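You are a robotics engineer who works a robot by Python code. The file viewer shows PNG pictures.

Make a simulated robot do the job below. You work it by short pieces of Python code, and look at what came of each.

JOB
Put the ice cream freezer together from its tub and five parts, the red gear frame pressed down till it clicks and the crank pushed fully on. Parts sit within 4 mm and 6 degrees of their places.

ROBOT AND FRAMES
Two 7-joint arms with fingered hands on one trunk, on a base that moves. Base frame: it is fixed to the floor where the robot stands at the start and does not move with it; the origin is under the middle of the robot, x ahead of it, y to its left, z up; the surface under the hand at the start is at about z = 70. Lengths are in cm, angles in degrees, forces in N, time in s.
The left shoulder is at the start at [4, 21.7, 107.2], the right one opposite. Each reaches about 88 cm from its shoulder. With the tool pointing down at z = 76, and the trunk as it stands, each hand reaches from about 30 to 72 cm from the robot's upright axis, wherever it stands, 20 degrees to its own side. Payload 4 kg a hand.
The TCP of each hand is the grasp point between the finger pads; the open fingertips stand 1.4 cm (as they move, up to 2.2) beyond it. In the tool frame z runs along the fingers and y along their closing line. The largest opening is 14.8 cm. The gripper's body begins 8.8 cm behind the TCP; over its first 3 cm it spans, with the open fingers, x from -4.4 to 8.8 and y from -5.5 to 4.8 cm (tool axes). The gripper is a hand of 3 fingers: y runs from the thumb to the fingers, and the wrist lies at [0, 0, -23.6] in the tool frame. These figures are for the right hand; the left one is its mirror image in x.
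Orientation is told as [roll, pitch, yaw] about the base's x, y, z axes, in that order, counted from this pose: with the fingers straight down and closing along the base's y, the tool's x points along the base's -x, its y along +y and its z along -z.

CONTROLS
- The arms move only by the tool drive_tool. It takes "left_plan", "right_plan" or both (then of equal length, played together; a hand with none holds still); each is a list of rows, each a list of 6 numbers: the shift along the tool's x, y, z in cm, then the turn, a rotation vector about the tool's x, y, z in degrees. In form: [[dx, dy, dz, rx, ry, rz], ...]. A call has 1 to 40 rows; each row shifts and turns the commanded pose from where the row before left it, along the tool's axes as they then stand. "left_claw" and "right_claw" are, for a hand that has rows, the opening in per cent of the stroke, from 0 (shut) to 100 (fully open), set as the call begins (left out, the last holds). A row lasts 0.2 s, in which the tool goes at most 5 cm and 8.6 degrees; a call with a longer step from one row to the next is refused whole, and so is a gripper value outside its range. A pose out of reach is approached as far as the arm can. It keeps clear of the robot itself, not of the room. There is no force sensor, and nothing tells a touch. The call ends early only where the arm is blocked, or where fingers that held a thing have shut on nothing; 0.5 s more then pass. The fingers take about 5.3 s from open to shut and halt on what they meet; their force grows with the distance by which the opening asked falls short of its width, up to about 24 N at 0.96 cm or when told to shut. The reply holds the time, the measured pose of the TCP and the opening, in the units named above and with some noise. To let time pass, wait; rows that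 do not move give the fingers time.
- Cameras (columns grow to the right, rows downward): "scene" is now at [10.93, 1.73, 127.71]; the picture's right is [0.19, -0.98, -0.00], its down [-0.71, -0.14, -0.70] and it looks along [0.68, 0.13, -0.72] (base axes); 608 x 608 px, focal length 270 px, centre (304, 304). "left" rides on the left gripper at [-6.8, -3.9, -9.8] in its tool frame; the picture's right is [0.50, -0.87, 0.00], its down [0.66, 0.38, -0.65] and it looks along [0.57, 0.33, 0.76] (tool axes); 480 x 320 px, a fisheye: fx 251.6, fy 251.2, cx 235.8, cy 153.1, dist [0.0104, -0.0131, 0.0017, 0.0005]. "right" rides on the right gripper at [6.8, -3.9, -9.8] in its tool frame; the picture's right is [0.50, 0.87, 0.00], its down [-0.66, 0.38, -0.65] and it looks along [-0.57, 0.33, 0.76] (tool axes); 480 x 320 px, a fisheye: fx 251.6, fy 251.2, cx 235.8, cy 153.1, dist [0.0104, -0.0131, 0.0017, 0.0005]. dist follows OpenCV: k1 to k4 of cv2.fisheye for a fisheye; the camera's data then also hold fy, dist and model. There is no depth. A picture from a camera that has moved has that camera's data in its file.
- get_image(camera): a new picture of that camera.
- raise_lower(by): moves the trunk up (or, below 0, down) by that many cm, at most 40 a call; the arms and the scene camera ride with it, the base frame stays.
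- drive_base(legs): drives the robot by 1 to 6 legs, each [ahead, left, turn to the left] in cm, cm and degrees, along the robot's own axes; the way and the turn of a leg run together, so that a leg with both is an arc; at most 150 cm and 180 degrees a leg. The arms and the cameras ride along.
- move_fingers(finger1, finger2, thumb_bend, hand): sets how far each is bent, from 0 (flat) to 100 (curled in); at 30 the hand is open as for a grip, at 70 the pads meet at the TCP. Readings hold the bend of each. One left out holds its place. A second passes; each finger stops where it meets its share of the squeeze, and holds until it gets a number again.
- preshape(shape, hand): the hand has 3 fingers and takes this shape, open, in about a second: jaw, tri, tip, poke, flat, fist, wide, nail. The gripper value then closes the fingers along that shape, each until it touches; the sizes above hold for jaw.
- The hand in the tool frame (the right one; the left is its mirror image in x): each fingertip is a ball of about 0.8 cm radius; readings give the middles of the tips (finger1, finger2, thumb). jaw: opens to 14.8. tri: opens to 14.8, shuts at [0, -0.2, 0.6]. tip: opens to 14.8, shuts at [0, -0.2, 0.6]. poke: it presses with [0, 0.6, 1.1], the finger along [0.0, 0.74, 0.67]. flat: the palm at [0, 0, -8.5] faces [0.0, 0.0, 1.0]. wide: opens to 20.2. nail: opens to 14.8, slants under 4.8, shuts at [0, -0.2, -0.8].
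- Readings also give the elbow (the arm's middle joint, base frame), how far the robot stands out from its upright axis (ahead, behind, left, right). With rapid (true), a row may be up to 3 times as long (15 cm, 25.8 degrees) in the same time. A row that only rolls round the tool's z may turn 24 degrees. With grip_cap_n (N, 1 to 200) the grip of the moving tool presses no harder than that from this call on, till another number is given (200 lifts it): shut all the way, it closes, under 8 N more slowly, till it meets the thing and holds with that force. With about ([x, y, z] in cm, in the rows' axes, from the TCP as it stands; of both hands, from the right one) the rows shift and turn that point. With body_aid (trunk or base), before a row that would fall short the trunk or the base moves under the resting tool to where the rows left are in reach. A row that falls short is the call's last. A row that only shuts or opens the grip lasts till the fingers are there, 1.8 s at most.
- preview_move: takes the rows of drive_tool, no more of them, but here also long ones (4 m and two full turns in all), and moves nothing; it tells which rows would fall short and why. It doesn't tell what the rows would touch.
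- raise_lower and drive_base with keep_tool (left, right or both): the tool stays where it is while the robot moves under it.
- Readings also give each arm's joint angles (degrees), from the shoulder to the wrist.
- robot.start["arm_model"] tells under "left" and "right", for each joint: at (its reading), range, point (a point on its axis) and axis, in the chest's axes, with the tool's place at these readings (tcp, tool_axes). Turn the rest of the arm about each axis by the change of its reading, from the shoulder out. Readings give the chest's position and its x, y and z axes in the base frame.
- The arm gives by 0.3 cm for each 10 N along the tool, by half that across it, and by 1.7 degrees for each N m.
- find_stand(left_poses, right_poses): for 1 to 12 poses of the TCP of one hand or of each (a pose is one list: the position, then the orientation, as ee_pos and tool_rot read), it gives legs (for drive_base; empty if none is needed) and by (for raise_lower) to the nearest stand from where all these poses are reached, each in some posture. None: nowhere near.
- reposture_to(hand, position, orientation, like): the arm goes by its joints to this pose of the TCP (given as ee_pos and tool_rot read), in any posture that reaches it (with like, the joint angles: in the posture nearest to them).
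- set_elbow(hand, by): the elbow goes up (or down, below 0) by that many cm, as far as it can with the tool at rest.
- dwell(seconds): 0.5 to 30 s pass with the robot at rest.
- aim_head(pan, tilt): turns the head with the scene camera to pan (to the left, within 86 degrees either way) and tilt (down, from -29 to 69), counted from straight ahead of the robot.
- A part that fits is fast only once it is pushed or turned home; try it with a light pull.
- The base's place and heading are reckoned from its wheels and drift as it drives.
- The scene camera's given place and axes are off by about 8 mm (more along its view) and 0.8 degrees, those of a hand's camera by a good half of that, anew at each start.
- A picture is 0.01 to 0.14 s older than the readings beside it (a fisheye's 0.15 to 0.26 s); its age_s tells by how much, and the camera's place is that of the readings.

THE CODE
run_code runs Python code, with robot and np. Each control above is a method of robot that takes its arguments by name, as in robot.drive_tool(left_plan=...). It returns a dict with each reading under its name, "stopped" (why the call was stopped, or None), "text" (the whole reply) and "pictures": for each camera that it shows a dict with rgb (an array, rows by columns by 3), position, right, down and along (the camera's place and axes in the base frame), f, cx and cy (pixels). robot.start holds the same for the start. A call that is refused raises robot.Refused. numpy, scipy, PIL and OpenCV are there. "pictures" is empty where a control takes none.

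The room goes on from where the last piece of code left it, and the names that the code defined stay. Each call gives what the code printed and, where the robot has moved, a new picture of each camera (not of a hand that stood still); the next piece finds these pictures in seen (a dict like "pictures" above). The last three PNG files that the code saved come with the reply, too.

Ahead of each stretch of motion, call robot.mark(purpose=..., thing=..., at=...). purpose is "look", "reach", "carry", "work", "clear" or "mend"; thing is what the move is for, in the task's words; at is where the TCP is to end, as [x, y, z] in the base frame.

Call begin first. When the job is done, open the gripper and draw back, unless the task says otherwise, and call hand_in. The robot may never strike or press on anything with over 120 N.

Request:
begin()

```text
The code runs in /workdir/runs/start0.
t: 0.0
left_ee_pos: [43.95, 46.18, 106.59]
left_tool_rot: [0.0, 0.1, -0.1]
left_grip_width: 14.77
left_shape: jaw
left_bend: [30.0, 30.0, 30.0]
left_fingertips: [[-7.06, 4.13, 0.54], [7.11, 4.02, 0.62], [0.03, -8.17, 0.49]]
left_joint angles: [113.9, -7.0, 80.5, 84.2, -65.6, -130.6, 55.3]
left_elbow: [37.2, 20.26, 122.52]
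right_ee_pos: [45.3, -0.51, 103.16]
right_tool_rot: [0.0, 0.1, -0.2]
right_grip_width: 14.8
right_shape: jaw
right_bend: [30.0, 30.0, 30.0]
right_fingertips: [[7.07, 4.01, 0.67], [-7.06, 4.1, 0.6], [-0.03, -8.21, 0.63]]
right_joint angles: [112.6, 12.9, -85.6, 90.0, -110.2, 122.6, 127.5]
right_elbow: [37.61, -27.03, 121.35]
trunk travel left (down, up): [-24.1, 26.4]
robot x, y, heading: [0.11, 0.02, 0.2]
stands out: [53.5, 27.6, 52.3, 32.9]
chest position: [0.34, -0.0, 107.12]
chest axes: [[1.0, 0.0, -0.0024], [0.0, 1.0, -0.0004], [0.0024, 0.0004, 1.0]]
head pan, tilt: [11.0, 45.8]
at 0 s; pictures: scene, right, left
```

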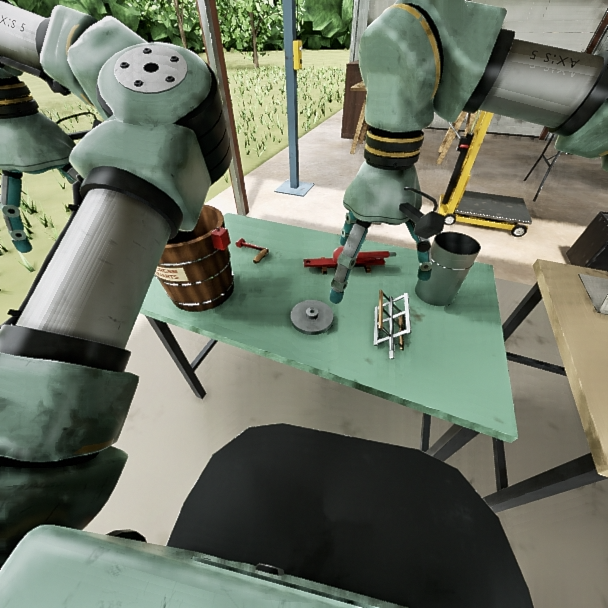

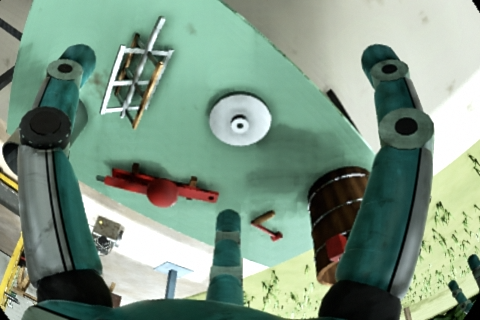

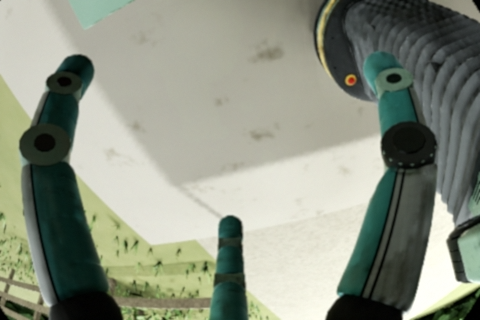

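```python
from PIL import Image
import cv2, json
print(robot.start.keys())
P=robot.start['pictures']
for k,v in P.items():
    print(k,{a:(b if a!='rgb' else b.shape) for a,b in v.items()})
print(robot.start['arm_model'])
def crop(pic,box,s,name):
    im=Image.fromarray(pic['rgb']).crop(box)
    im=im.resize((im.width*s,im.height*s),Image.BICUBIC)
    im.save(name)
crop(P['scene'],(140,180,340,350),5,'a.png')
crop(P['scene'],(290,210,500,380),5,'b.png')
crop(P['right'],(60,0,400,300),3,'c.png')
```

```text
dict_keys(['stopped', 'text', 't', 'left_ee_pos', 'left_tool_rot', 'left_grip_width', 'left_shape', 'left_bend', 'left_fingertips', 'left_joint angles', 'left_elbow', 'right_ee_pos', 'right_tool_rot', 'right_grip_width', 'right_shape', 'right_bend', 'right_fingertips', 'right_joint angles', 'right_elbow', 'trunk travel left (down, up)', 'robot x, y, heading', 'stands out', 'chest position', 'chest axes', 'head pan, tilt', 'pictures', 'arm_model'])
scene {'position': array([ 10.93,   1.73, 127.71]), 'right': array([ 1.906e-01, -9.817e-01, -1.000e-04]), 'down': array([-0.7055, -0.1369, -0.6954]), 'along': array([ 0.6826,  0.1326, -0.7187]), 'f': 270.0, 'cx': 304.0, 'cy': 304.0, 'age_s': 0.034, 'rgb': (608, 608, 3)}
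right {'position': array([ 38.53,  -4.53, 112.94]), 'right': array([-0.4981,  0.8671,  0.0013]), 'down': array([0.6582, 0.3771, 0.6516]), 'along': array([ 0.5645,  0.3255, -0.7586]), 'f': 251.6, 'cx': 235.8, 'cy': 153.1, 'fy': 251.2, 'dist': array([ 0.0104, -0.0131,  0.0017,  0.0005]), 'model': 'fisheye', 'age_s': 0.173, 'rgb': (320, 480, 3)}
left {'position': array([ 50.75,  42.42, 116.36]), 'right': array([-0.5011, -0.8654,  0.0015]), 'down': array([-0.6545,  0.38  ,  0.6536]), 'along': array([-0.5662,  0.3266, -0.7569]), 'f': 251.6, 'cx': 235.8, 'cy': 153.1, 'fy': 251.2, 'dist': array([ 0.0104, -0.0131,  0.0017,  0.0005]), 'model': 'fisheye', 'age_s': 0.198, 'rgb': (320, 480, 3)}
{'left': {'at': [113.94, -7.0, 80.53, 84.19, -65.63, -130.62, 55.31], 'range': [[-66.0, 170.0], [-23.0, 147.0], [-147.0, 147.0], [2.0, 144.0], [-164.0, 164.0], [-164.0, 164.0], [-172.0, 172.0]], 'point': [[3.75, 14.6, -0.05], [3.75, 21.62, -0.05], [13.68, 20.28, 4.38], [36.98, 20.1, 15.33], [40.87, 27.99, 18.61], [43.4, 46.15, 23.13], [43.42, 46.16, 17.63]], 'axis': [[0.0, -1.0, -0.0004], [-0.4079, -0.0003, 0.913], [-0.9062, 0.122, -0.4048], [-0.4206, -0.1636, 0.8924], [-0.1342, -0.9616, -0.2395], [0.4904, -0.7133, 0.5007], [-0.0029, -0.0012, 1.0]], 'slides': [False, False, False, False, False, False, False], 'tcp': [43.47, 46.18, -0.43], 'tool_axes': [[-1.0, 0.0015, -0.0029], [0.0015, 1.0, 0.0012], [0.0029, 0.0012, -1.0]]}, 'right': {'at': [112.55, 12.85, -85.65, 90.02, -110.18, 122.6, 127.52], 'range': [[-66.0, 170.0], [-23.0, 147.0], [-147.0, 147.0], [2.0, 144.0], [-164.0, 164.0], [-164.0, 164.0], [-172.0, 172.0]], 'point': [[3.75, -14.68, -0.07], [3.75, -21.7, -0.07], [13.61, -24.13, 4.05], [37.13, -26.9, 14.13], [41.39, -18.93, 16.65], [44.7, -0.57, 19.59], [44.71, -0.56, 14.09]], 'axis':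 [[0.0, -1.0, -0.0004], [0.3857, 0.0003, -0.9226], [0.8995, -0.2225, 0.3759], [-0.4001, -0.0744, 0.9134], [0.175, 0.9722, 0.1558], [-0.5241, 0.6891, -0.5005], [0.0027, 0.0016, -1.0]], 'slides': [False, False, False, False, False, False, False], 'tcp': [44.76, -0.53, -3.98], 'tool_axes': [[-1.0, 0.0029, -0.0027], [0.0029, 1.0, 0.0016], [0.0027, 0.0016, -1.0]]}}
at 0 s; pictures: a.png, b.png, c.png
```

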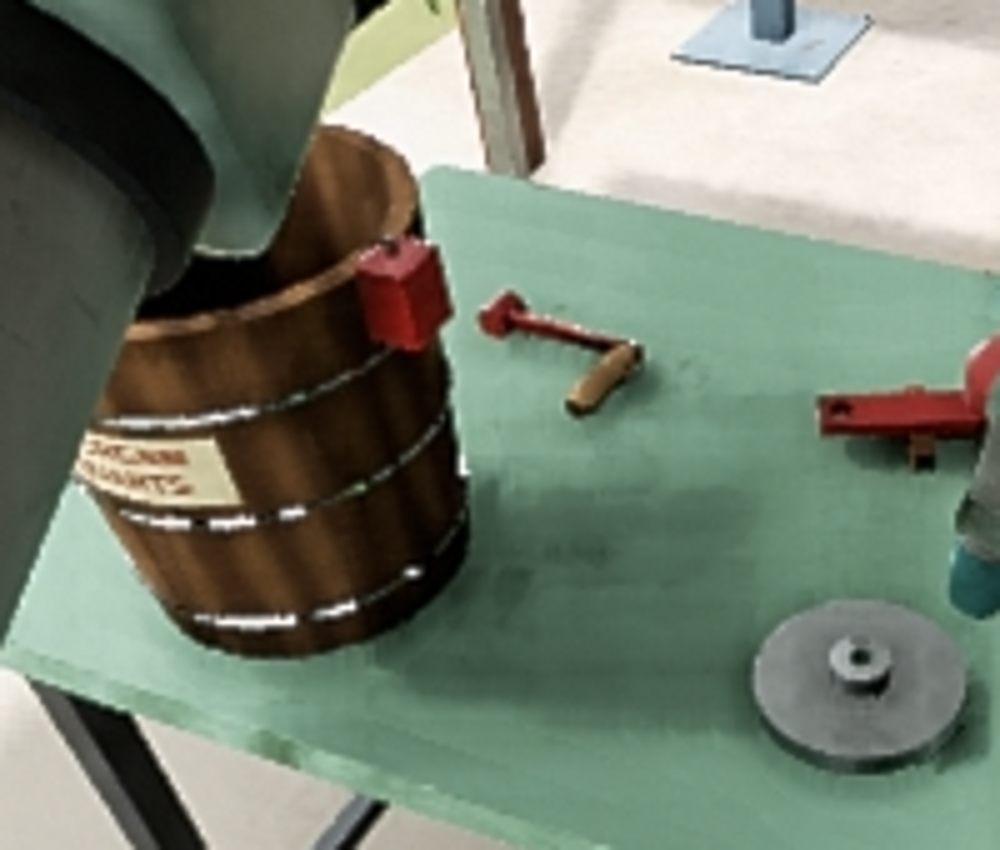

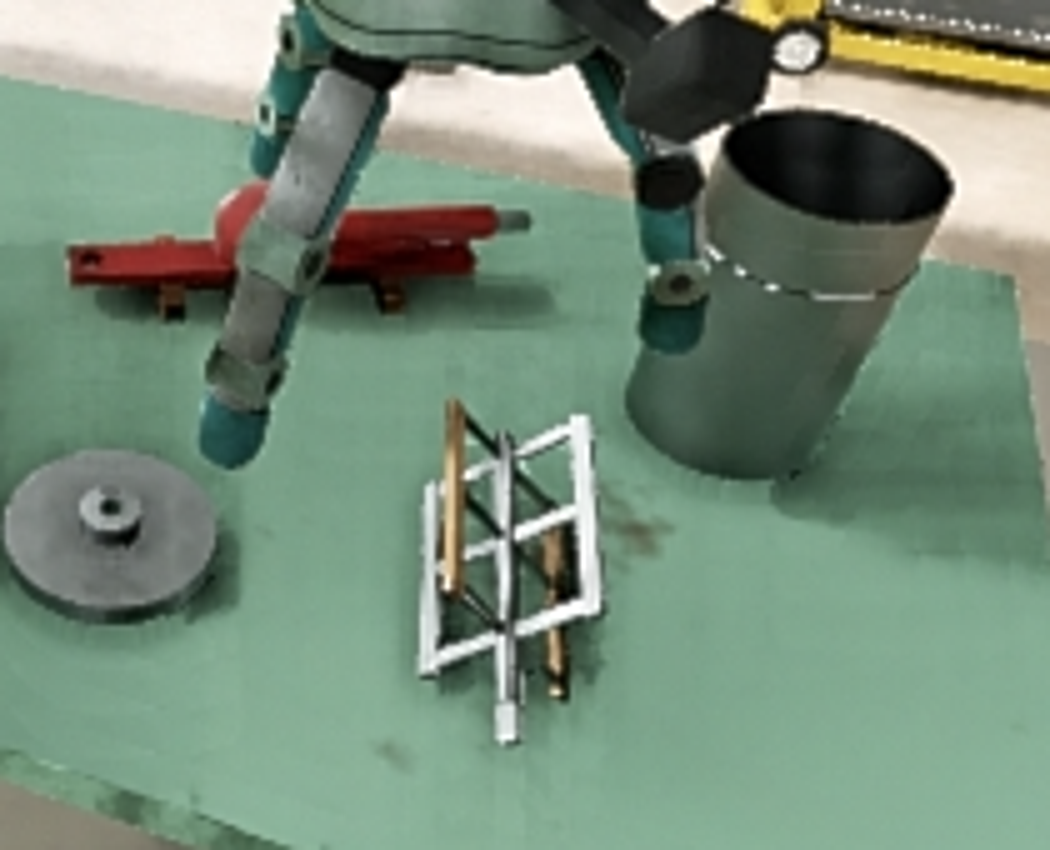

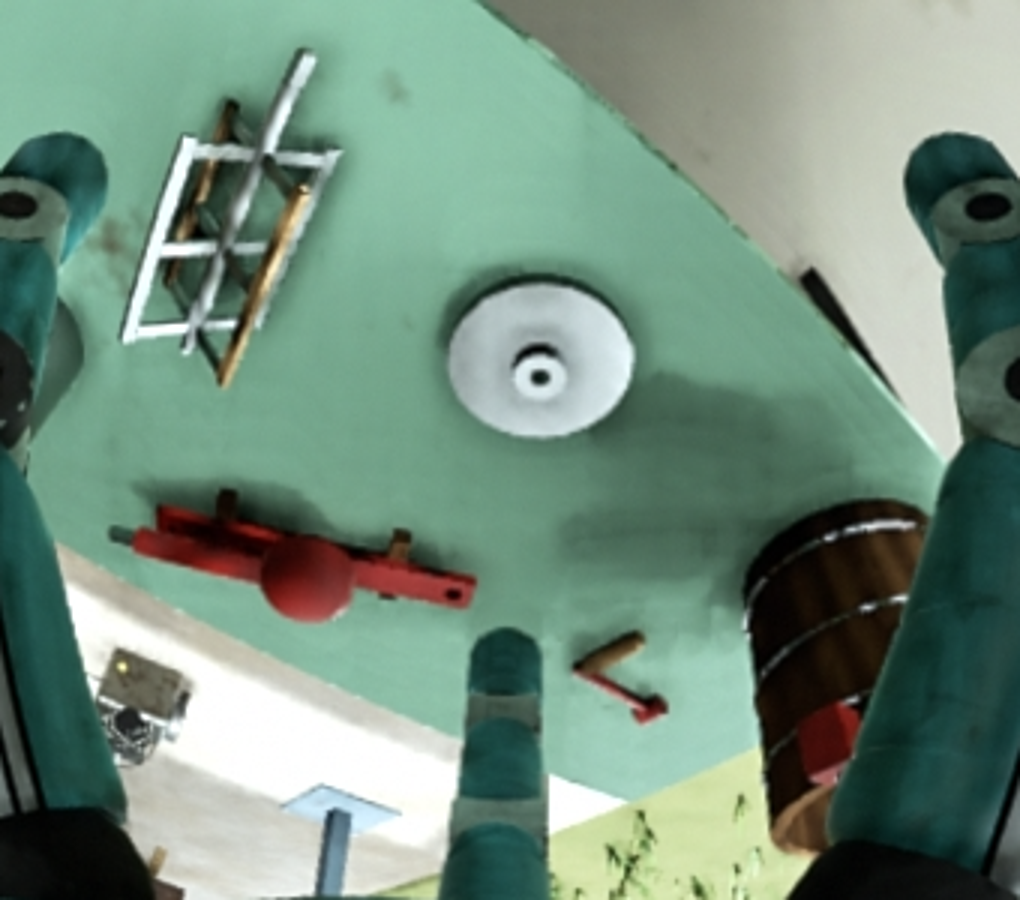

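```python
from scipy.spatial.transform import Rotation as Rot
from scipy.optimize import least_squares
from PIL import ImageDraw
np.set_printoptions(precision=2,suppress=True,linewidth=150)
def camR(p):
    return np.array([p['right'],p['down'],p['along']],float).T
def ray(p,u,v):
    x=(u-p['cx'])/p['f']; y=(v-p['cy'])/p.get('fy',p['f'])
    if p.get('model')=='fisheye':
        td=np.hypot(x,y); k=p['dist']; th=td
        for i in range(20):
            th=td/(1+k[0]*th**2+k[1]*th**4+k[2]*th**6+k[3]*th**8)
        s=np.sin(th)/max(td,1e-9)
        d=np.array([x*s,y*s,np.cos(th)])
    else: d=np.array([x,y,1.])
    d=camR(p)@d
    return np.array(p['position'],float), d/np.linalg.norm(d)
def proj(p,X):
    X=np.atleast_2d(np.array(X,float))
    c=(X-np.array(p['position']))@camR(p)
    if p.get('model')=='fisheye':
        r=np.hypot(c[:,0],c[:,1]); th=np.arctan2(r,c[:,2]); k=p['dist']
        td=th*(1+k[0]*th**2+k[1]*th**4+k[2]*th**6+k[3]*th**8)
        s=td/np.maximum(r,1e-9)
        return np.stack([p['cx']+p['f']*c[:,0]*s,p['cy']+p['fy']*c[:,1]*s],1)
    return np.stack([p['cx']+p['f']*c[:,0]/c[:,2],p['cy']+p['f']*c[:,1]/c[:,2]],1)
def onz(p,u,v,z):
    o,d=ray(p,u,v); return o+d*(z-o[2])/d[2]
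def tri(obs):
    A=np.zeros((3,3));b=np.zeros(3);R=[]
    for p,u,v in obs:
        o,d=ray(p,u,v);M=np.eye(3)-np.outer(d,d);A+=M;b+=M@o;R.append((o,M))
    X=np.linalg.solve(A,b)
    return X,[round(float(np.linalg.norm(M@(X-o))),2) for o,M in R]
def unc(box,s,x,y): return (box[0]+(x+.5)/s-.5, box[1]+(y+.5)/s-.5)
S0=P['scene'];R0=P['right']
A=lambda x,y:unc((140,180),5,x,y)
B=lambda x,y:unc((290,210),5,x,y)
C=lambda x,y:unc((60,0),3,x,y)
for n,a,c in [('lid hole',A(860,656),C(539,377)),('frame hole',A(840,408),C(453,594)),('shaft tip',B(530,220),C(110,534)),
 ('dasher top',B(508,738),C(308,52)),('dasher bot',B(505,432),C(186,352)),('wood top near',B(450,590),C(304,188)),('wood top far',B(455,402),C(224,385)),
 ('white up near',B(594,608),C(188,142)),('white up far',B(580,418),C(127,340)),('white low near',B(428,672),C(338,153)),('wood low near',B(557,692),C(231,103)),
 ('crank hub',A(502,315),C(650,711)),('crank elbow',A(635,350),C(578,668)),('crank handle end',A(578,405),C(642,638)),('table corner',A(430,166),C(625,803)),('block',A(922,460),C(402,533))]:
    print(n,*tri([(S0,*a),(R0,*c)]))
for n,a in [('corner fl',A(430,166)),('corner nl',A(0,650)),('corner nr',(517,436)),('corner fr',(493,265))]:
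    print(n,onz(S0,*a,70))
```

```text
lid hole [62.19  9.75 71.82] [0.4, 0.4]
frame hole [85.82 15.11 71.03] [0.43, 0.43]
shaft tip [ 99.31 -15.68  68.59] [0.18, 0.18]
dasher top [ 49.53 -11.54  73.15] [0.21, 0.21]
dasher bot [ 72.28 -12.33  71.76] [0.23, 0.23]
wood top near [55.38 -8.27 76.38] [0.16, 0.16]
wood top far [70.78 -8.71 75.02] [0.31, 0.31]
white up near [ 55.81 -15.19  76.03] [0.16, 0.16]
white up far [ 70.99 -15.86  74.67] [0.16, 0.16]
white low near [55.27 -8.15 69.9 ] [0.45, 0.45]
wood low near [ 55.32 -15.13  69.65] [0.06, 0.06]
crank hub [93.95 42.85 70.4 ] [0.84, 0.84]
crank elbow [90.94 31.42 70.34] [0.51, 0.51]
crank handle end [82.34 32.88 71.51] [0.57, 0.57]
table corner [124.25  62.04  65.71] [1.17, 1.17]
block [83.21  8.89 69.16] [0.2, 0.2]
corner fl [114.18  57.07  70.  ]
corner nl [54.38 59.   70.  ]
corner nr [ 37.53 -36.9   70.  ]
corner fr [ 96.6  -48.19  70.  ]
at 0 s; pictures: none, as the robot has not moved
```

```python
def snap(cam,n=4):
    ps=[]
    for i in range(n):
        r=robot.get_image(camera=cam)
        ps.append(r['pictures'][cam])
    p=dict(ps[-1]); p['rgb']=np.clip(np.mean([q['rgb'].astype(float) for q in ps],0)+.5,0,255).astype(np.uint8)
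    for k in ['position','right','down','along']: p[k]=np.mean([q[k] for q in ps],0)
    p['cam']=cam
    p['read']={k:v for k,v in r.items() if k!='pictures'}
    return p
S0=snap('scene',6);R0=snap('right',6);L0=snap('left',6)
print(S0['read'])
print(S0['position'],R0['position'],R0['along'])
crop(L0,(240,0,480,320),3,'a.png')
crop(S0,(0,0,608,608),2,'b.png')
crop(S0,(290,210,500,380),5,'c.png')
for z in (0,20,30): print(z,[onz(L0,u,v,z) for u,v in [(316,40),(330,0),(350,95),(351,80)]])
for z in (30,60,80,100): print(z,[onz(S0,u,v,z) for u,v in [(280,424),(420,452),(175,530),(520,570)]])
print('tub',[onz(S0,*A(*q),70) for q in [(180,630),(280,658),(400,625),(468,540)]])
print('can',[onz(S0,*B(*q),70) for q in [(627,405),(680,462),(750,478),(810,460)]])
```

```text
{'stopped': None, 'text': 'taken', 'taken': ''}
[ 10.93   1.73 127.71] [ 38.53  -4.53 112.94] [ 0.56  0.33 -0.76]
0 [array([ 6.09, 24.09,  0.  ]), array([21.59,  9.9 ,  0.  ]), array([-31.25,  17.25,  -0.  ]), array([-22.58,  14.11,   0.  ])]
20 [array([13.76, 27.24, 20.  ]), array([26.6 , 15.49, 20.  ]), array([-17.16,  21.58,  20.  ]), array([-9.98, 18.98, 20.  ])]
30 [array([17.6 , 28.81, 30.  ]), array([29.11, 18.29, 30.  ]), array([-10.11,  23.74,  30.  ]), array([-3.68, 21.41, 30.  ])]
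30 [array([44.4 , 16.85, 30.  ]), array([ 44.49, -30.62,  30.  ]), array([11.01, 38.32, 30.  ]), array([ 20.68, -53.09,  30.  ])]
60 [array([34.13, 12.21, 60.  ]), array([ 34.18, -20.69,  60.  ]), array([10.98, 27.08, 60.  ]), array([ 17.68, -36.26,  60.  ])]
80 [array([27.28,  9.11, 80.  ]), array([ 27.32, -14.07,  80.  ]), array([10.97, 19.59, 80.  ]), array([ 15.69, -25.04,  80.  ])]
100 [array([ 20.42,   6.02, 100.  ]), array([ 20.45,  -7.45, 100.  ]), array([ 10.95,  12.11, 100.  ]), array([ 13.69, -13.82, 100.  ])]
tub [array([57.86, 49.53, 70.  ]), array([56.9 , 42.68, 70.  ]), array([60.73, 36.92, 70.  ]), array([68.56, 35.71, 70.  ])]
can [array([ 78.06, -20.55,  70.  ]), array([ 73.5 , -23.22,  70.  ]), array([ 72.91, -27.13,  70.  ]), array([ 75.16, -30.9 ,  70.  ])]
at 0 s; pictures: a.png, b.png, c.png
```

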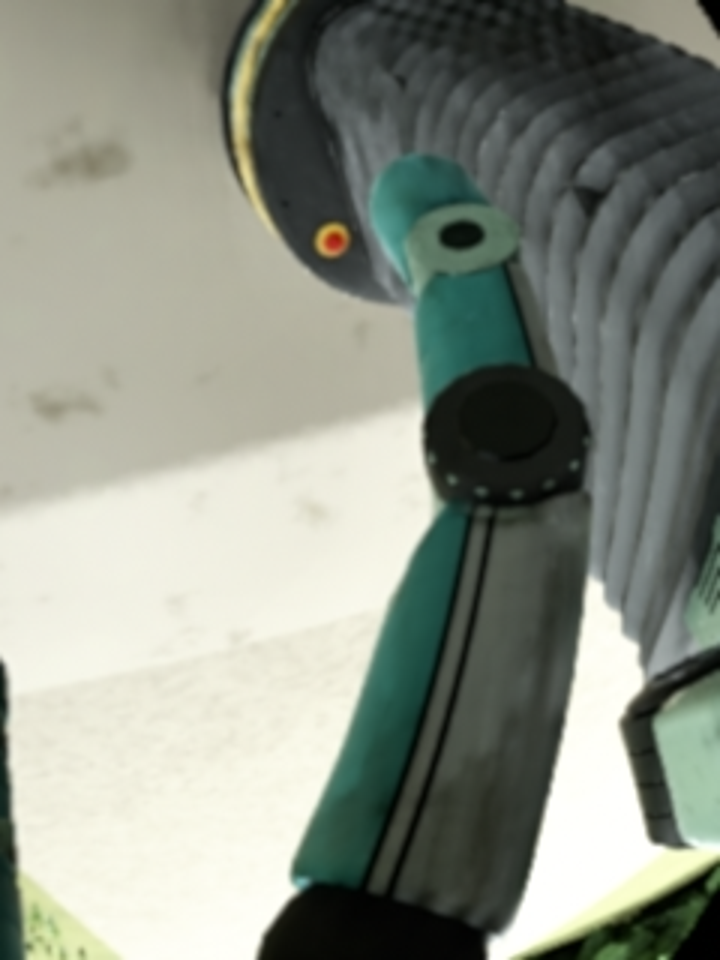

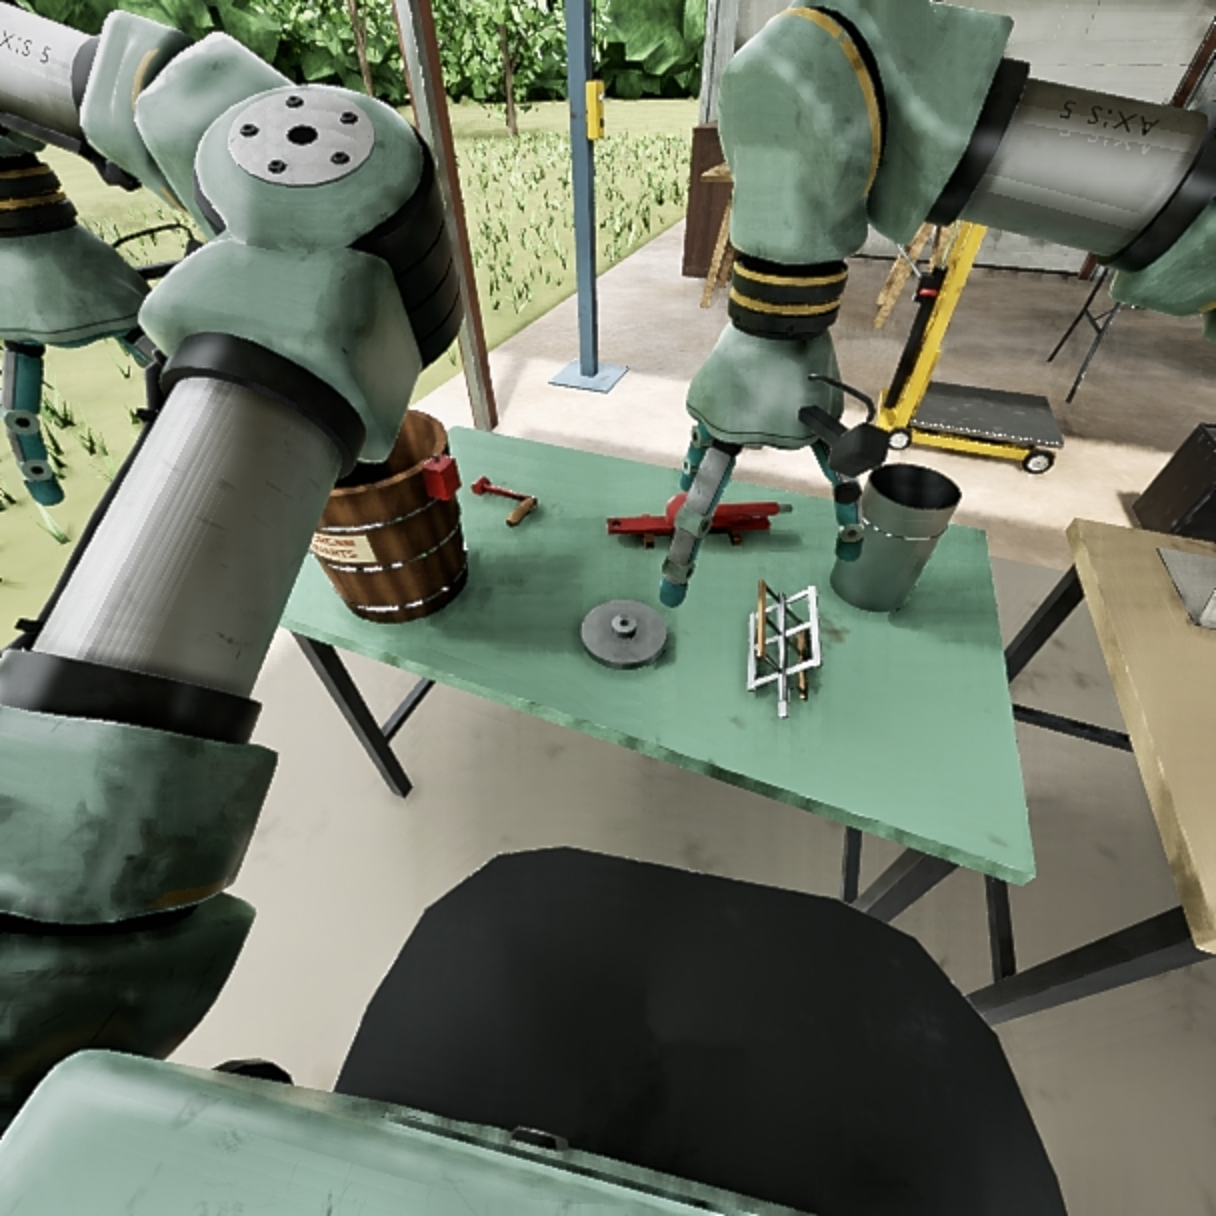

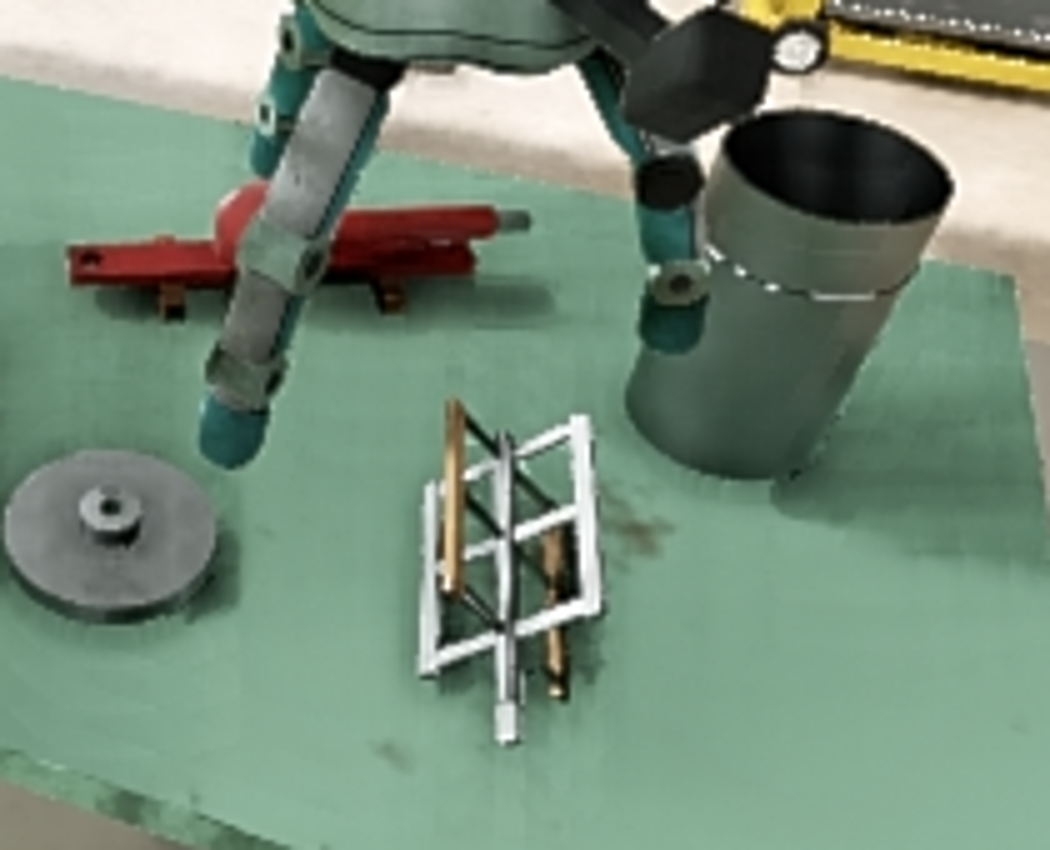

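```python
# column silhouette from left cam
for q in [(560,0),(620,25),(700,70),(590,580),(640,660)]:
    u,v=unc((240,0),3,*q); o,d=ray(L0,u,v)
    n=np.array([d[1],-d[0]]);n/=np.linalg.norm(n)
    t=-(o[:2]@d[:2])/(d[:2]@d[:2])
    print(q,'normal',n,'dist',n@o[:2],'z',o[2]+t*d[2])
def circfit(X):
    X=np.array(X)[:,:2]
    r=least_squares(lambda q:np.hypot(X[:,0]-q[0],X[:,1]-q[1])-q[2],[*X.mean(0),5]);return r.x,np.abs(r.fun).max()
canrim=[B(*q) for q in [(718,150),(735,122),(790,109),(860,120),(920,150),(953,188),(930,216),(880,224),(810,213),(750,188)]]
for z in (88,90,92,94): print('can',z,circfit([onz(S0,*q,z) for q in canrim]))
print('canbot',circfit([onz(S0,*B(*q),70) for q in [(627,405),(645,438),(680,462),(750,478),(795,470)]]))
tubrim=[A(*q) for q in [(130,340),(200,330),(280,308),(350,276),(415,222),(418,190),(400,155),(360,132),(322,124)]]
for z in (90,92,94,96): print('tub',z,circfit([onz(S0,*q,z) for q in tubrim]),onz(S0,*A(392,255),z))
print('tubbot',circfit([onz(S0,*A(*q),70) for q in [(180,630),(220,651),(280,658),(340,648),(400,625),(450,585),(468,540)]]))
```

```text
(560, 0) normal [-0.88  0.47] dist -25.036939383593 z 43.81206166632727
(620, 25) normal [-0.88  0.47] dist -24.634283054925906 z 54.01512663868525
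(700, 70) normal [-0.87  0.49] dist -23.598734250455262 z 65.66476273045194
(590, 580) normal [-0.37  0.93] dist 20.465722537149258 z 86.61910803108994
(640, 660) normal [-0.38  0.93] dist 20.03337937931473 z 95.2494963542936
can 88 (array([ 78.35, -25.84,   5.49]), np.float64(0.3035835132267124))
can 90 (array([ 74.96, -24.45,   5.21]), np.float64(0.2882934848907093))
can 92 (array([ 71.56, -23.06,   4.93]), np.float64(0.27300345643756785))
can 94 (array([ 68.17, -21.67,   4.66]), np.float64(0.25771342811753506))
canbot (array([ 78.32, -26.1 ,   5.6 ]), np.float64(0.08598759042828696))
tub 90 (array([70.72, 48.09, 11.68]), np.float64(0.27307069735295997)) [68.87 36.09 90.  ]
tub 92 (array([67.55, 45.63, 11.06]), np.float64(0.2585880295868961)) [65.79 34.26 92.  ]
tub 94 (array([64.37, 43.17, 10.44]), np.float64(0.24410536227727597)) [62.72 32.44 94.  ]
tub 96 (array([61.2 , 40.71,  9.82]), np.float64(0.22962269473258345)) [59.65 30.62 96.  ]
tubbot (array([66.13, 44.79,  9.5 ]), np.float64(0.1424159127787128))
at 0 s; pictures: none, as the robot has not moved
```

```python
print([onz(R0,*C(*q),70) for q in [(476,2),(600,105),(750,242),(940,465)]])
print([onz(S0,u/2,v/2,70) for u,v in [(282,619),(500,691),(750,773),(1034,872)]])
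RT0=np.diag([-1.,1,-1])
def rpy2R(r): return Rot.from_euler('xyz',r,degrees=True).as_matrix()@RT0
def R2rpy(R): return Rot.from_matrix(R@RT0).as_euler('xyz',degrees=True)
def rotv(ax,deg): ax=np.array(ax,float); return Rot.from_rotvec(ax/np.linalg.norm(ax)*np.radians(deg)).as_matrix()
def Rz(d): return rotv([0,0,1],d)
ST=dict(robot.start)
def upd(r,show=True):
    global ST
    ST.update({k:v for k,v in r.items() if k!='pictures'})
    if show:
        print('t',r.get('t'),'stopped:',r.get('stopped'))
        for k in ['right_ee_pos','right_tool_rot','right_grip_width','right_bend','right_joint angles','right_elbow','robot x, y, heading','chest position']:
            if k in r: print(' ',k,r[k])
    return r
def pose(h='right'): return np.array(ST[h+'_ee_pos'],float),rpy2R(ST[h+'_tool_rot'])
AM=robot.start['arm_model']
def fk(h,q):
    m=AM[h];R=np.eye(3);t=np.zeros(3);pts=[]
    for i in range(7):
        p=np.array(m['point'][i]);pts.append(R@p+t)
        Ri=rotv(m['axis'][i],q[i]-m['at'][i])
        t=t+R@(p-Ri@p);R=R@Ri
    return R@np.array(m['tcp'])+t,R@np.array(m['tool_axes']).T,np.array(pts)
for e in (2,30,60,90,120,144):
    q=np.array(AM['right']['at']);q[3]=e;_,_,pts=fk('right',q);print(e,np.linalg.norm(pts[5]-pts[1]))
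print(robot.find_stand(right_poses=[[78.3,-25.9,85,0,0,0],[66.2,44.7,113,0,0,40],[66.2,44.7,87,0,0,40],[61,10,73,0,0,0],[85,1,76,0,0,30],[52,-11.5,74,0,-55,0],[91,38,71.5,0,0,0]]))
print(robot.find_stand(right_poses=[[78.3,-25.9,85,0,0,0],[66.2,44.7,113,0,0,40],[66.2,44.7,87,0,0,40],[61,10,73,0,0,0],[85,1,76,0,0,30],[52,-11.5,74,0,-55,0]]))
```

```text
[array([43.71, -4.73, 70.  ]), array([45.51,  4.21, 70.  ]), array([47.84, 16.96, 70.  ]), array([53.78, 44.09, 70.  ])]
[array([54.49, 58.63, 70.  ]), array([48.4 , 23.25, 70.  ]), array([42.98, -8.64, 70.  ]), array([ 37.53, -36.9 ,  70.  ])]
2 64.38971879874741
30 63.70280625034032
60 58.85519940012518
90 50.1058559892087
120 38.12453950944234
144 26.915640533438054
{'stopped': None, 'text': 'legs: [[22.5, 15.0, 0.0], [0.0, 0.0, 60.0]]\nby: 10.0', 'legs': [[22.5, 15.0, 0.0], [0.0, 0.0, 60.0]], 'by': 10.0, 'pictures': {}}
{'stopped': None, 'text': 'legs: [[22.5, 15.0, 0.0], [0.0, 0.0, 60.0]]\nby: 10.0', 'legs': [[22.5, 15.0, 0.0], [0.0, 0.0, 60.0]], 'by': 10.0, 'pictures': {}}
at 0 s; pictures: scene
```

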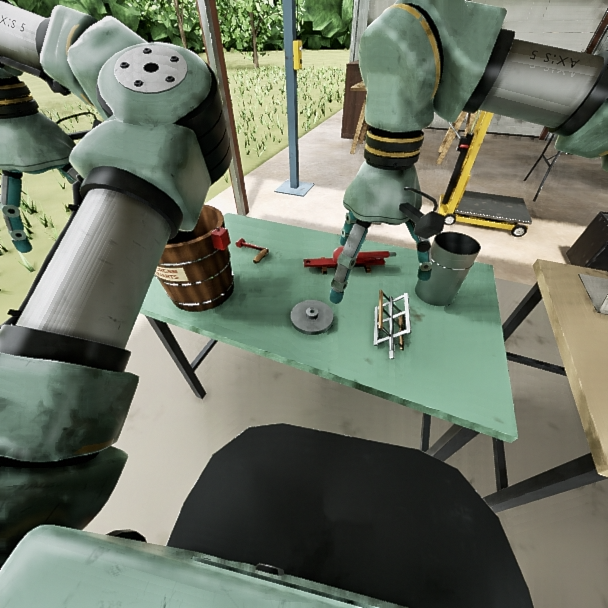

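```python
robot.mark(purpose='reach',thing='can',at=[78.3,-25.9,85])
upd(robot.raise_lower(by=15),False)
hd=28.
d=Rz(-hd)[:2,:2]@np.array([19.2,24.])
r=upd(robot.drive_base(legs=[[0,0,hd-0.2],[float(d[0]),float(d[1]),0]]))
r=upd(robot.aim_head(pan=-22,tilt=52),False)
print(r['text'])
S1=snap('scene');R1=snap('right')
crop(S1,(0,0,608,608),2,'a.png');crop(R1,(0,0,480,320),3,'b.png')
```

```text
t 6.7 stopped: None
  right_ee_pos [59.37, 44.7, 117.93]
  right_tool_rot [-0.1, 0.3, 27.8]
  right_grip_width 14.8
  right_bend [30.0, 30.0, 30.0]
  right_joint angles [112.6, 12.9, -85.8, 90.0, -110.0, 122.5, 127.5]
  right_elbow [64.53, 17.48, 136.33]
  robot x, y, heading [19.09, 24.05, 27.7]
  chest position [19.52, 24.11, 122.22]
t: 8.1
left_ee_pos: [36.58, 85.34, 121.5]
left_tool_rot: [0.0, 0.3, 27.7]
left_grip_width: 14.77
left_shape: jaw
left_bend: [30.0, 30.0, 30.0]
left_fingertips: [[-7.06, 4.13, 0.54], [7.11, 4.02, 0.62], [0.03, -8.17, 0.49]]
left_joint angles: [114.1, -7.0, 80.7, 84.1, -65.9, -130.5, 55.3]
left_elbow: [42.64, 59.22, 137.31]
right_ee_pos: [59.47, 44.71, 118.03]
right_tool_rot: [-0.1, 0.3, 27.8]
right_grip_width: 14.8
right_shape: jaw
right_bend: [30.0, 30.0, 30.0]
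right_fingertips: [[7.07, 4.01, 0.67], [-7.06, 4.1, 0.6], [-0.03, -8.21, 0.63]]
right_joint angles: [112.6, 12.9, -85.8, 90.0, -110.0, 122.5, 127.5]
right_elbow: [64.53, 17.48, 136.33]
trunk travel left (down, up): [-39.1, 11.5]
robot x, y, heading: [19.08, 24.05, 27.7]
stands out: [53.5, 27.6, 52.3, 32.9]
chest position: [19.47, 24.06, 122.22]
chest axes: [[0.8841, 0.4673, -0.0024], [-0.4673, 0.8841, -0.0004], [0.0019, 0.0014, 1.0]]
head pan, tilt: [-21.9, 52.0]
at 8 s; pictures: scene, right, left, a.png, b.png
```

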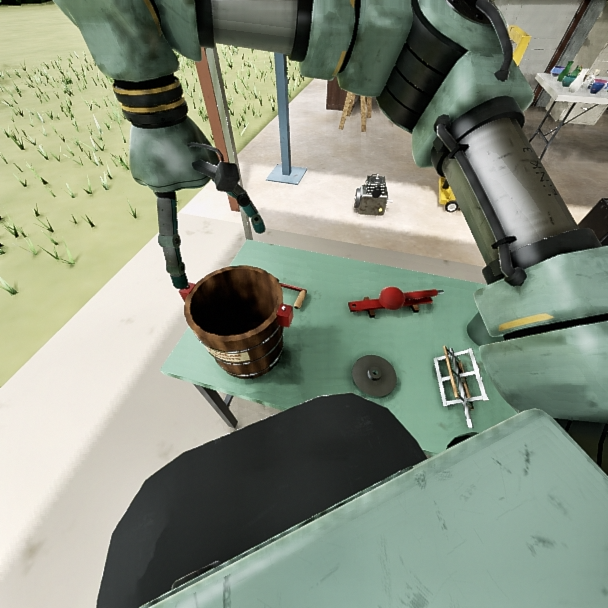

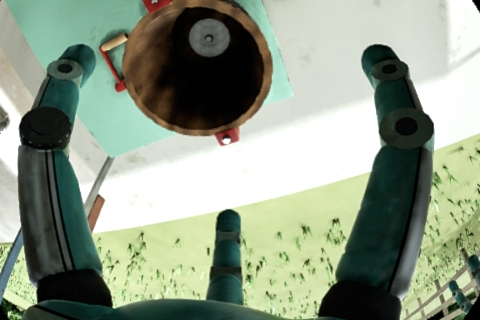

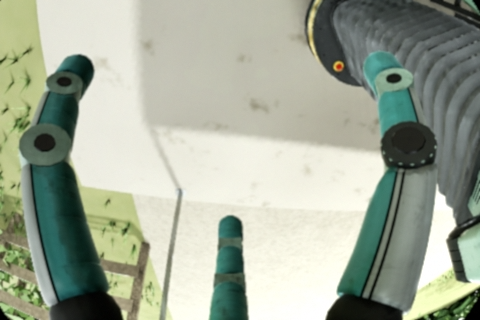

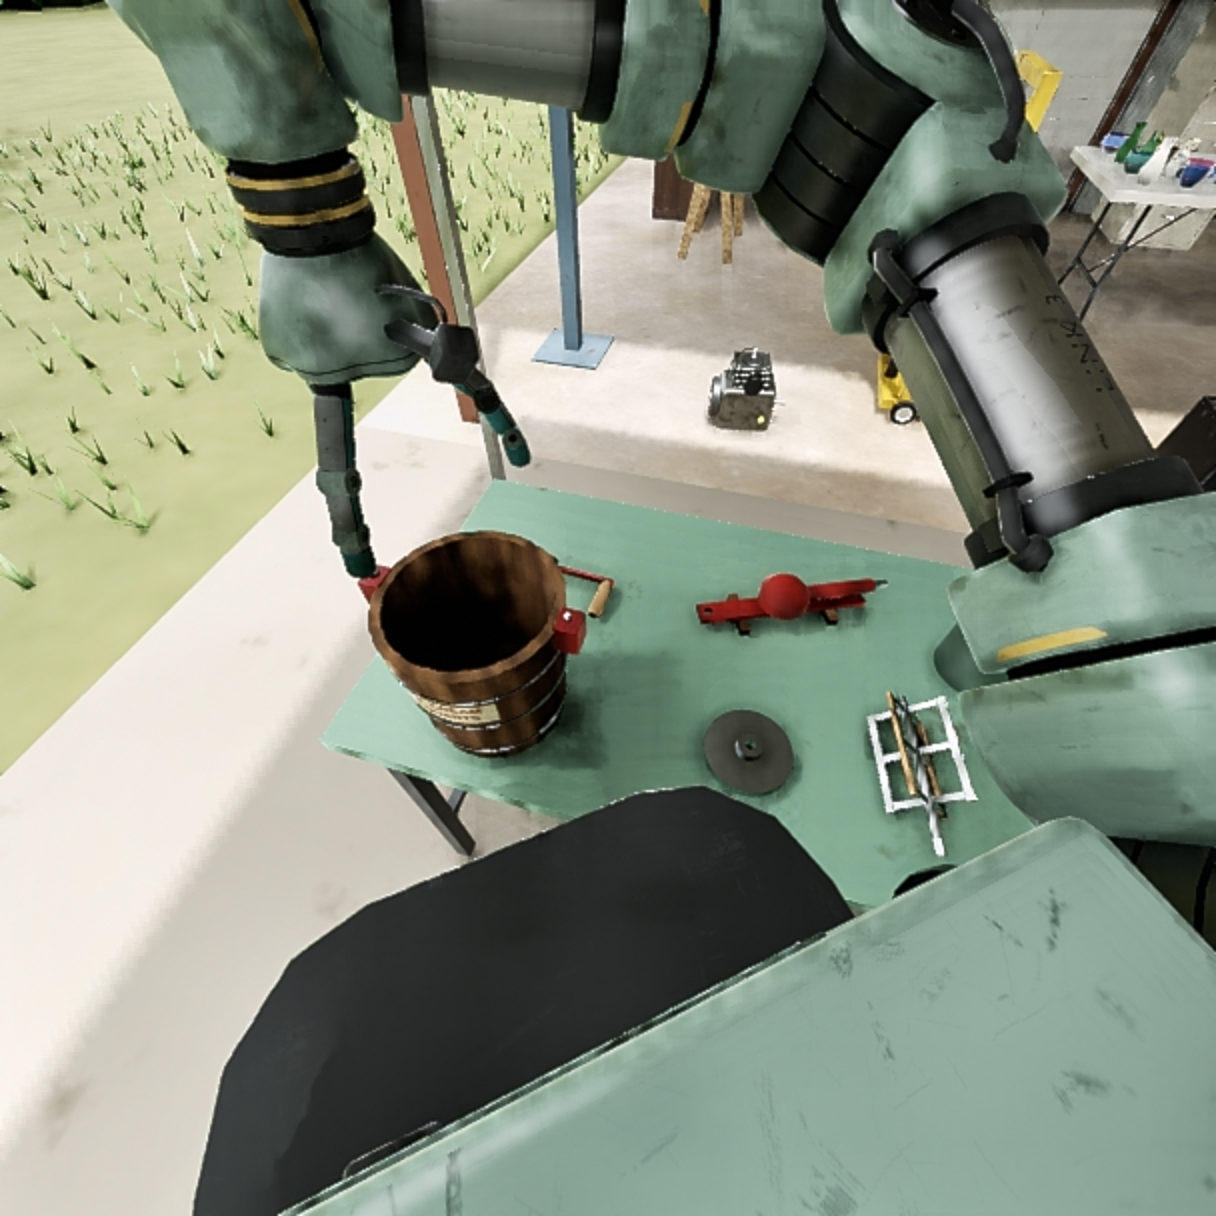

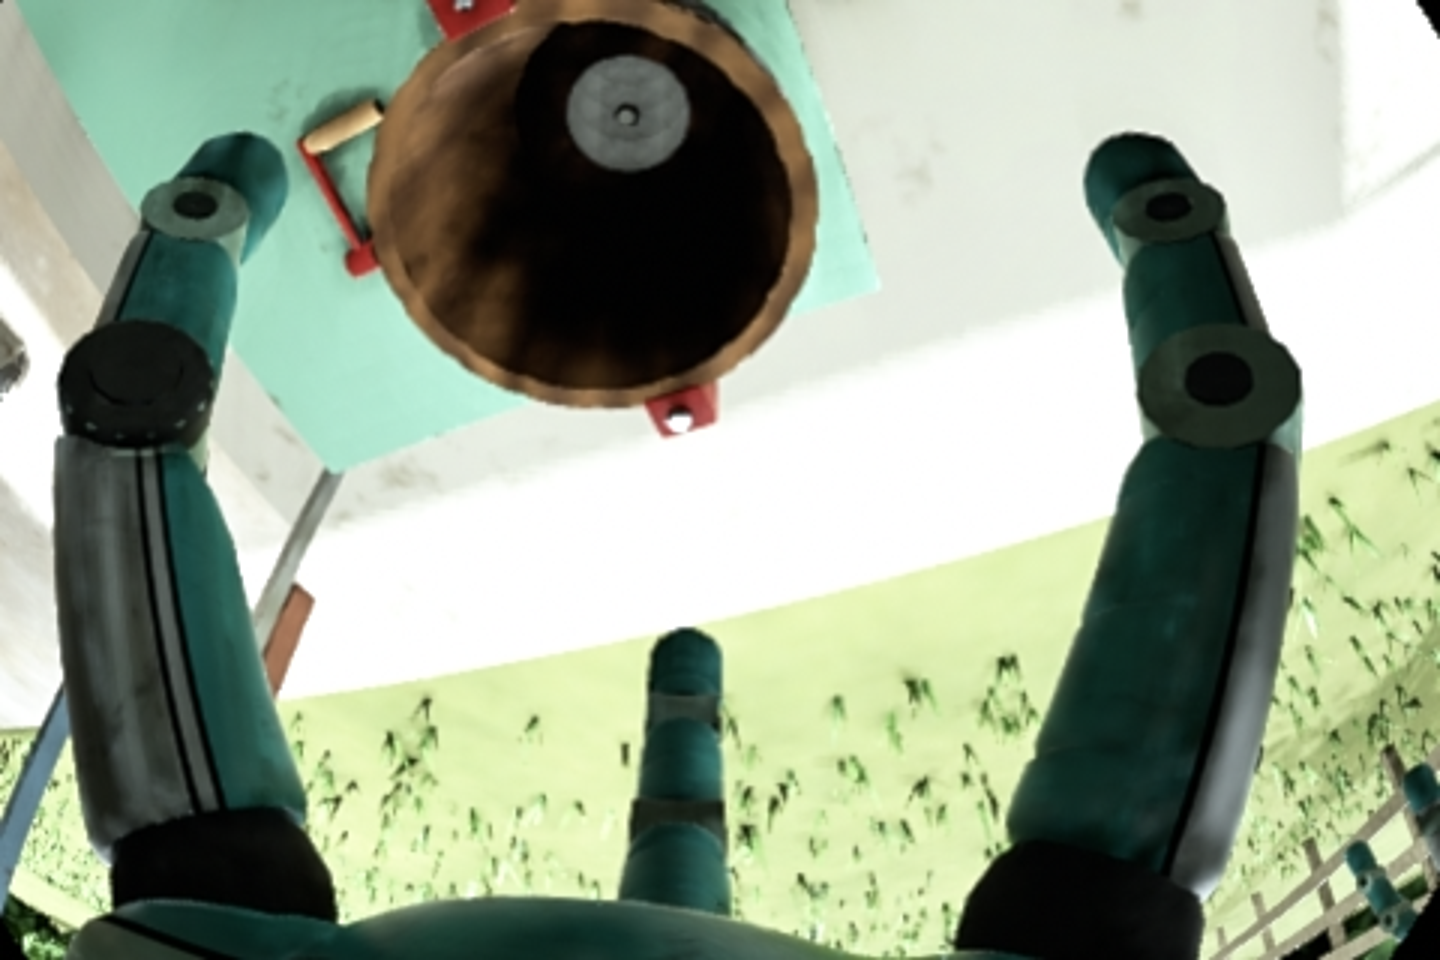

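```python
def view(pic,box,s,name,pts=None,lines=None,gamma=1.,grid=10):
    a=pic['rgb']
    if gamma!=1: a=(255*(a/255.)**gamma).astype(np.uint8)
    im=Image.fromarray(a).crop(box); im=im.resize((im.width*s,im.height*s),Image.BICUBIC)
    D=ImageDraw.Draw(im)
    f=lambda q:((q[0]-box[0]+.5)*s-.5,(q[1]-box[1]+.5)*s-.5)
    cols=['yellow','cyan','magenta','lime','orange','blue']
    if lines is not None:
        for i,L in enumerate(lines):
            D.line([f(q) for q in proj(pic,L)],fill=cols[i%6],width=1)
    if pts is not None:
        for q in proj(pic,pts):
            x,y=f(q);D.line([(x-5,y),(x+5,y)],fill='yellow');D.line([(x,y-5),(x,y+5)],fill='yellow')
    im.save(name)
def circ(c,r,n=(0,0,1),N=73):
    n=np.array(n,float);n/=np.linalg.norm(n);a=np.cross(n,[1,0,0] if abs(n[0])<.9 else [0,1,0]);a/=np.linalg.norm(a);b=np.cross(n,a)
    t=np.linspace(0,2*np.pi,N)[:,None];return np.array(c)+r*(np.cos(t)*a+np.sin(t)*b)
def tag(p):
    p['tcp'],p['R']=pose('right');p['tips']=np.array(ST['right_fingertips']);p['st']=dict(ST);return p
tag(R1);tag(S1)
p,R=pose()
print((R1['position']-p)@R, R.T@camR(R1))
tips=p+R1['tips']@R.T
view(R1,(0,0,480,320),3,'a.png',lines=[circ(t,0.8,t-R1['position']) for t in tips])
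view(R1,(90,0,290,160),6,'b.png',gamma=0.6)
view(S1,(170,255,320,385),8,'c.png',gamma=0.8)
```

```text
[ 6.83 -4.05 -9.88] [[ 0.5  -0.65 -0.57]
 [ 0.87  0.38  0.33]
 [ 0.   -0.66  0.75]]
at 8 s; pictures: a.png, b.png, c.png
```

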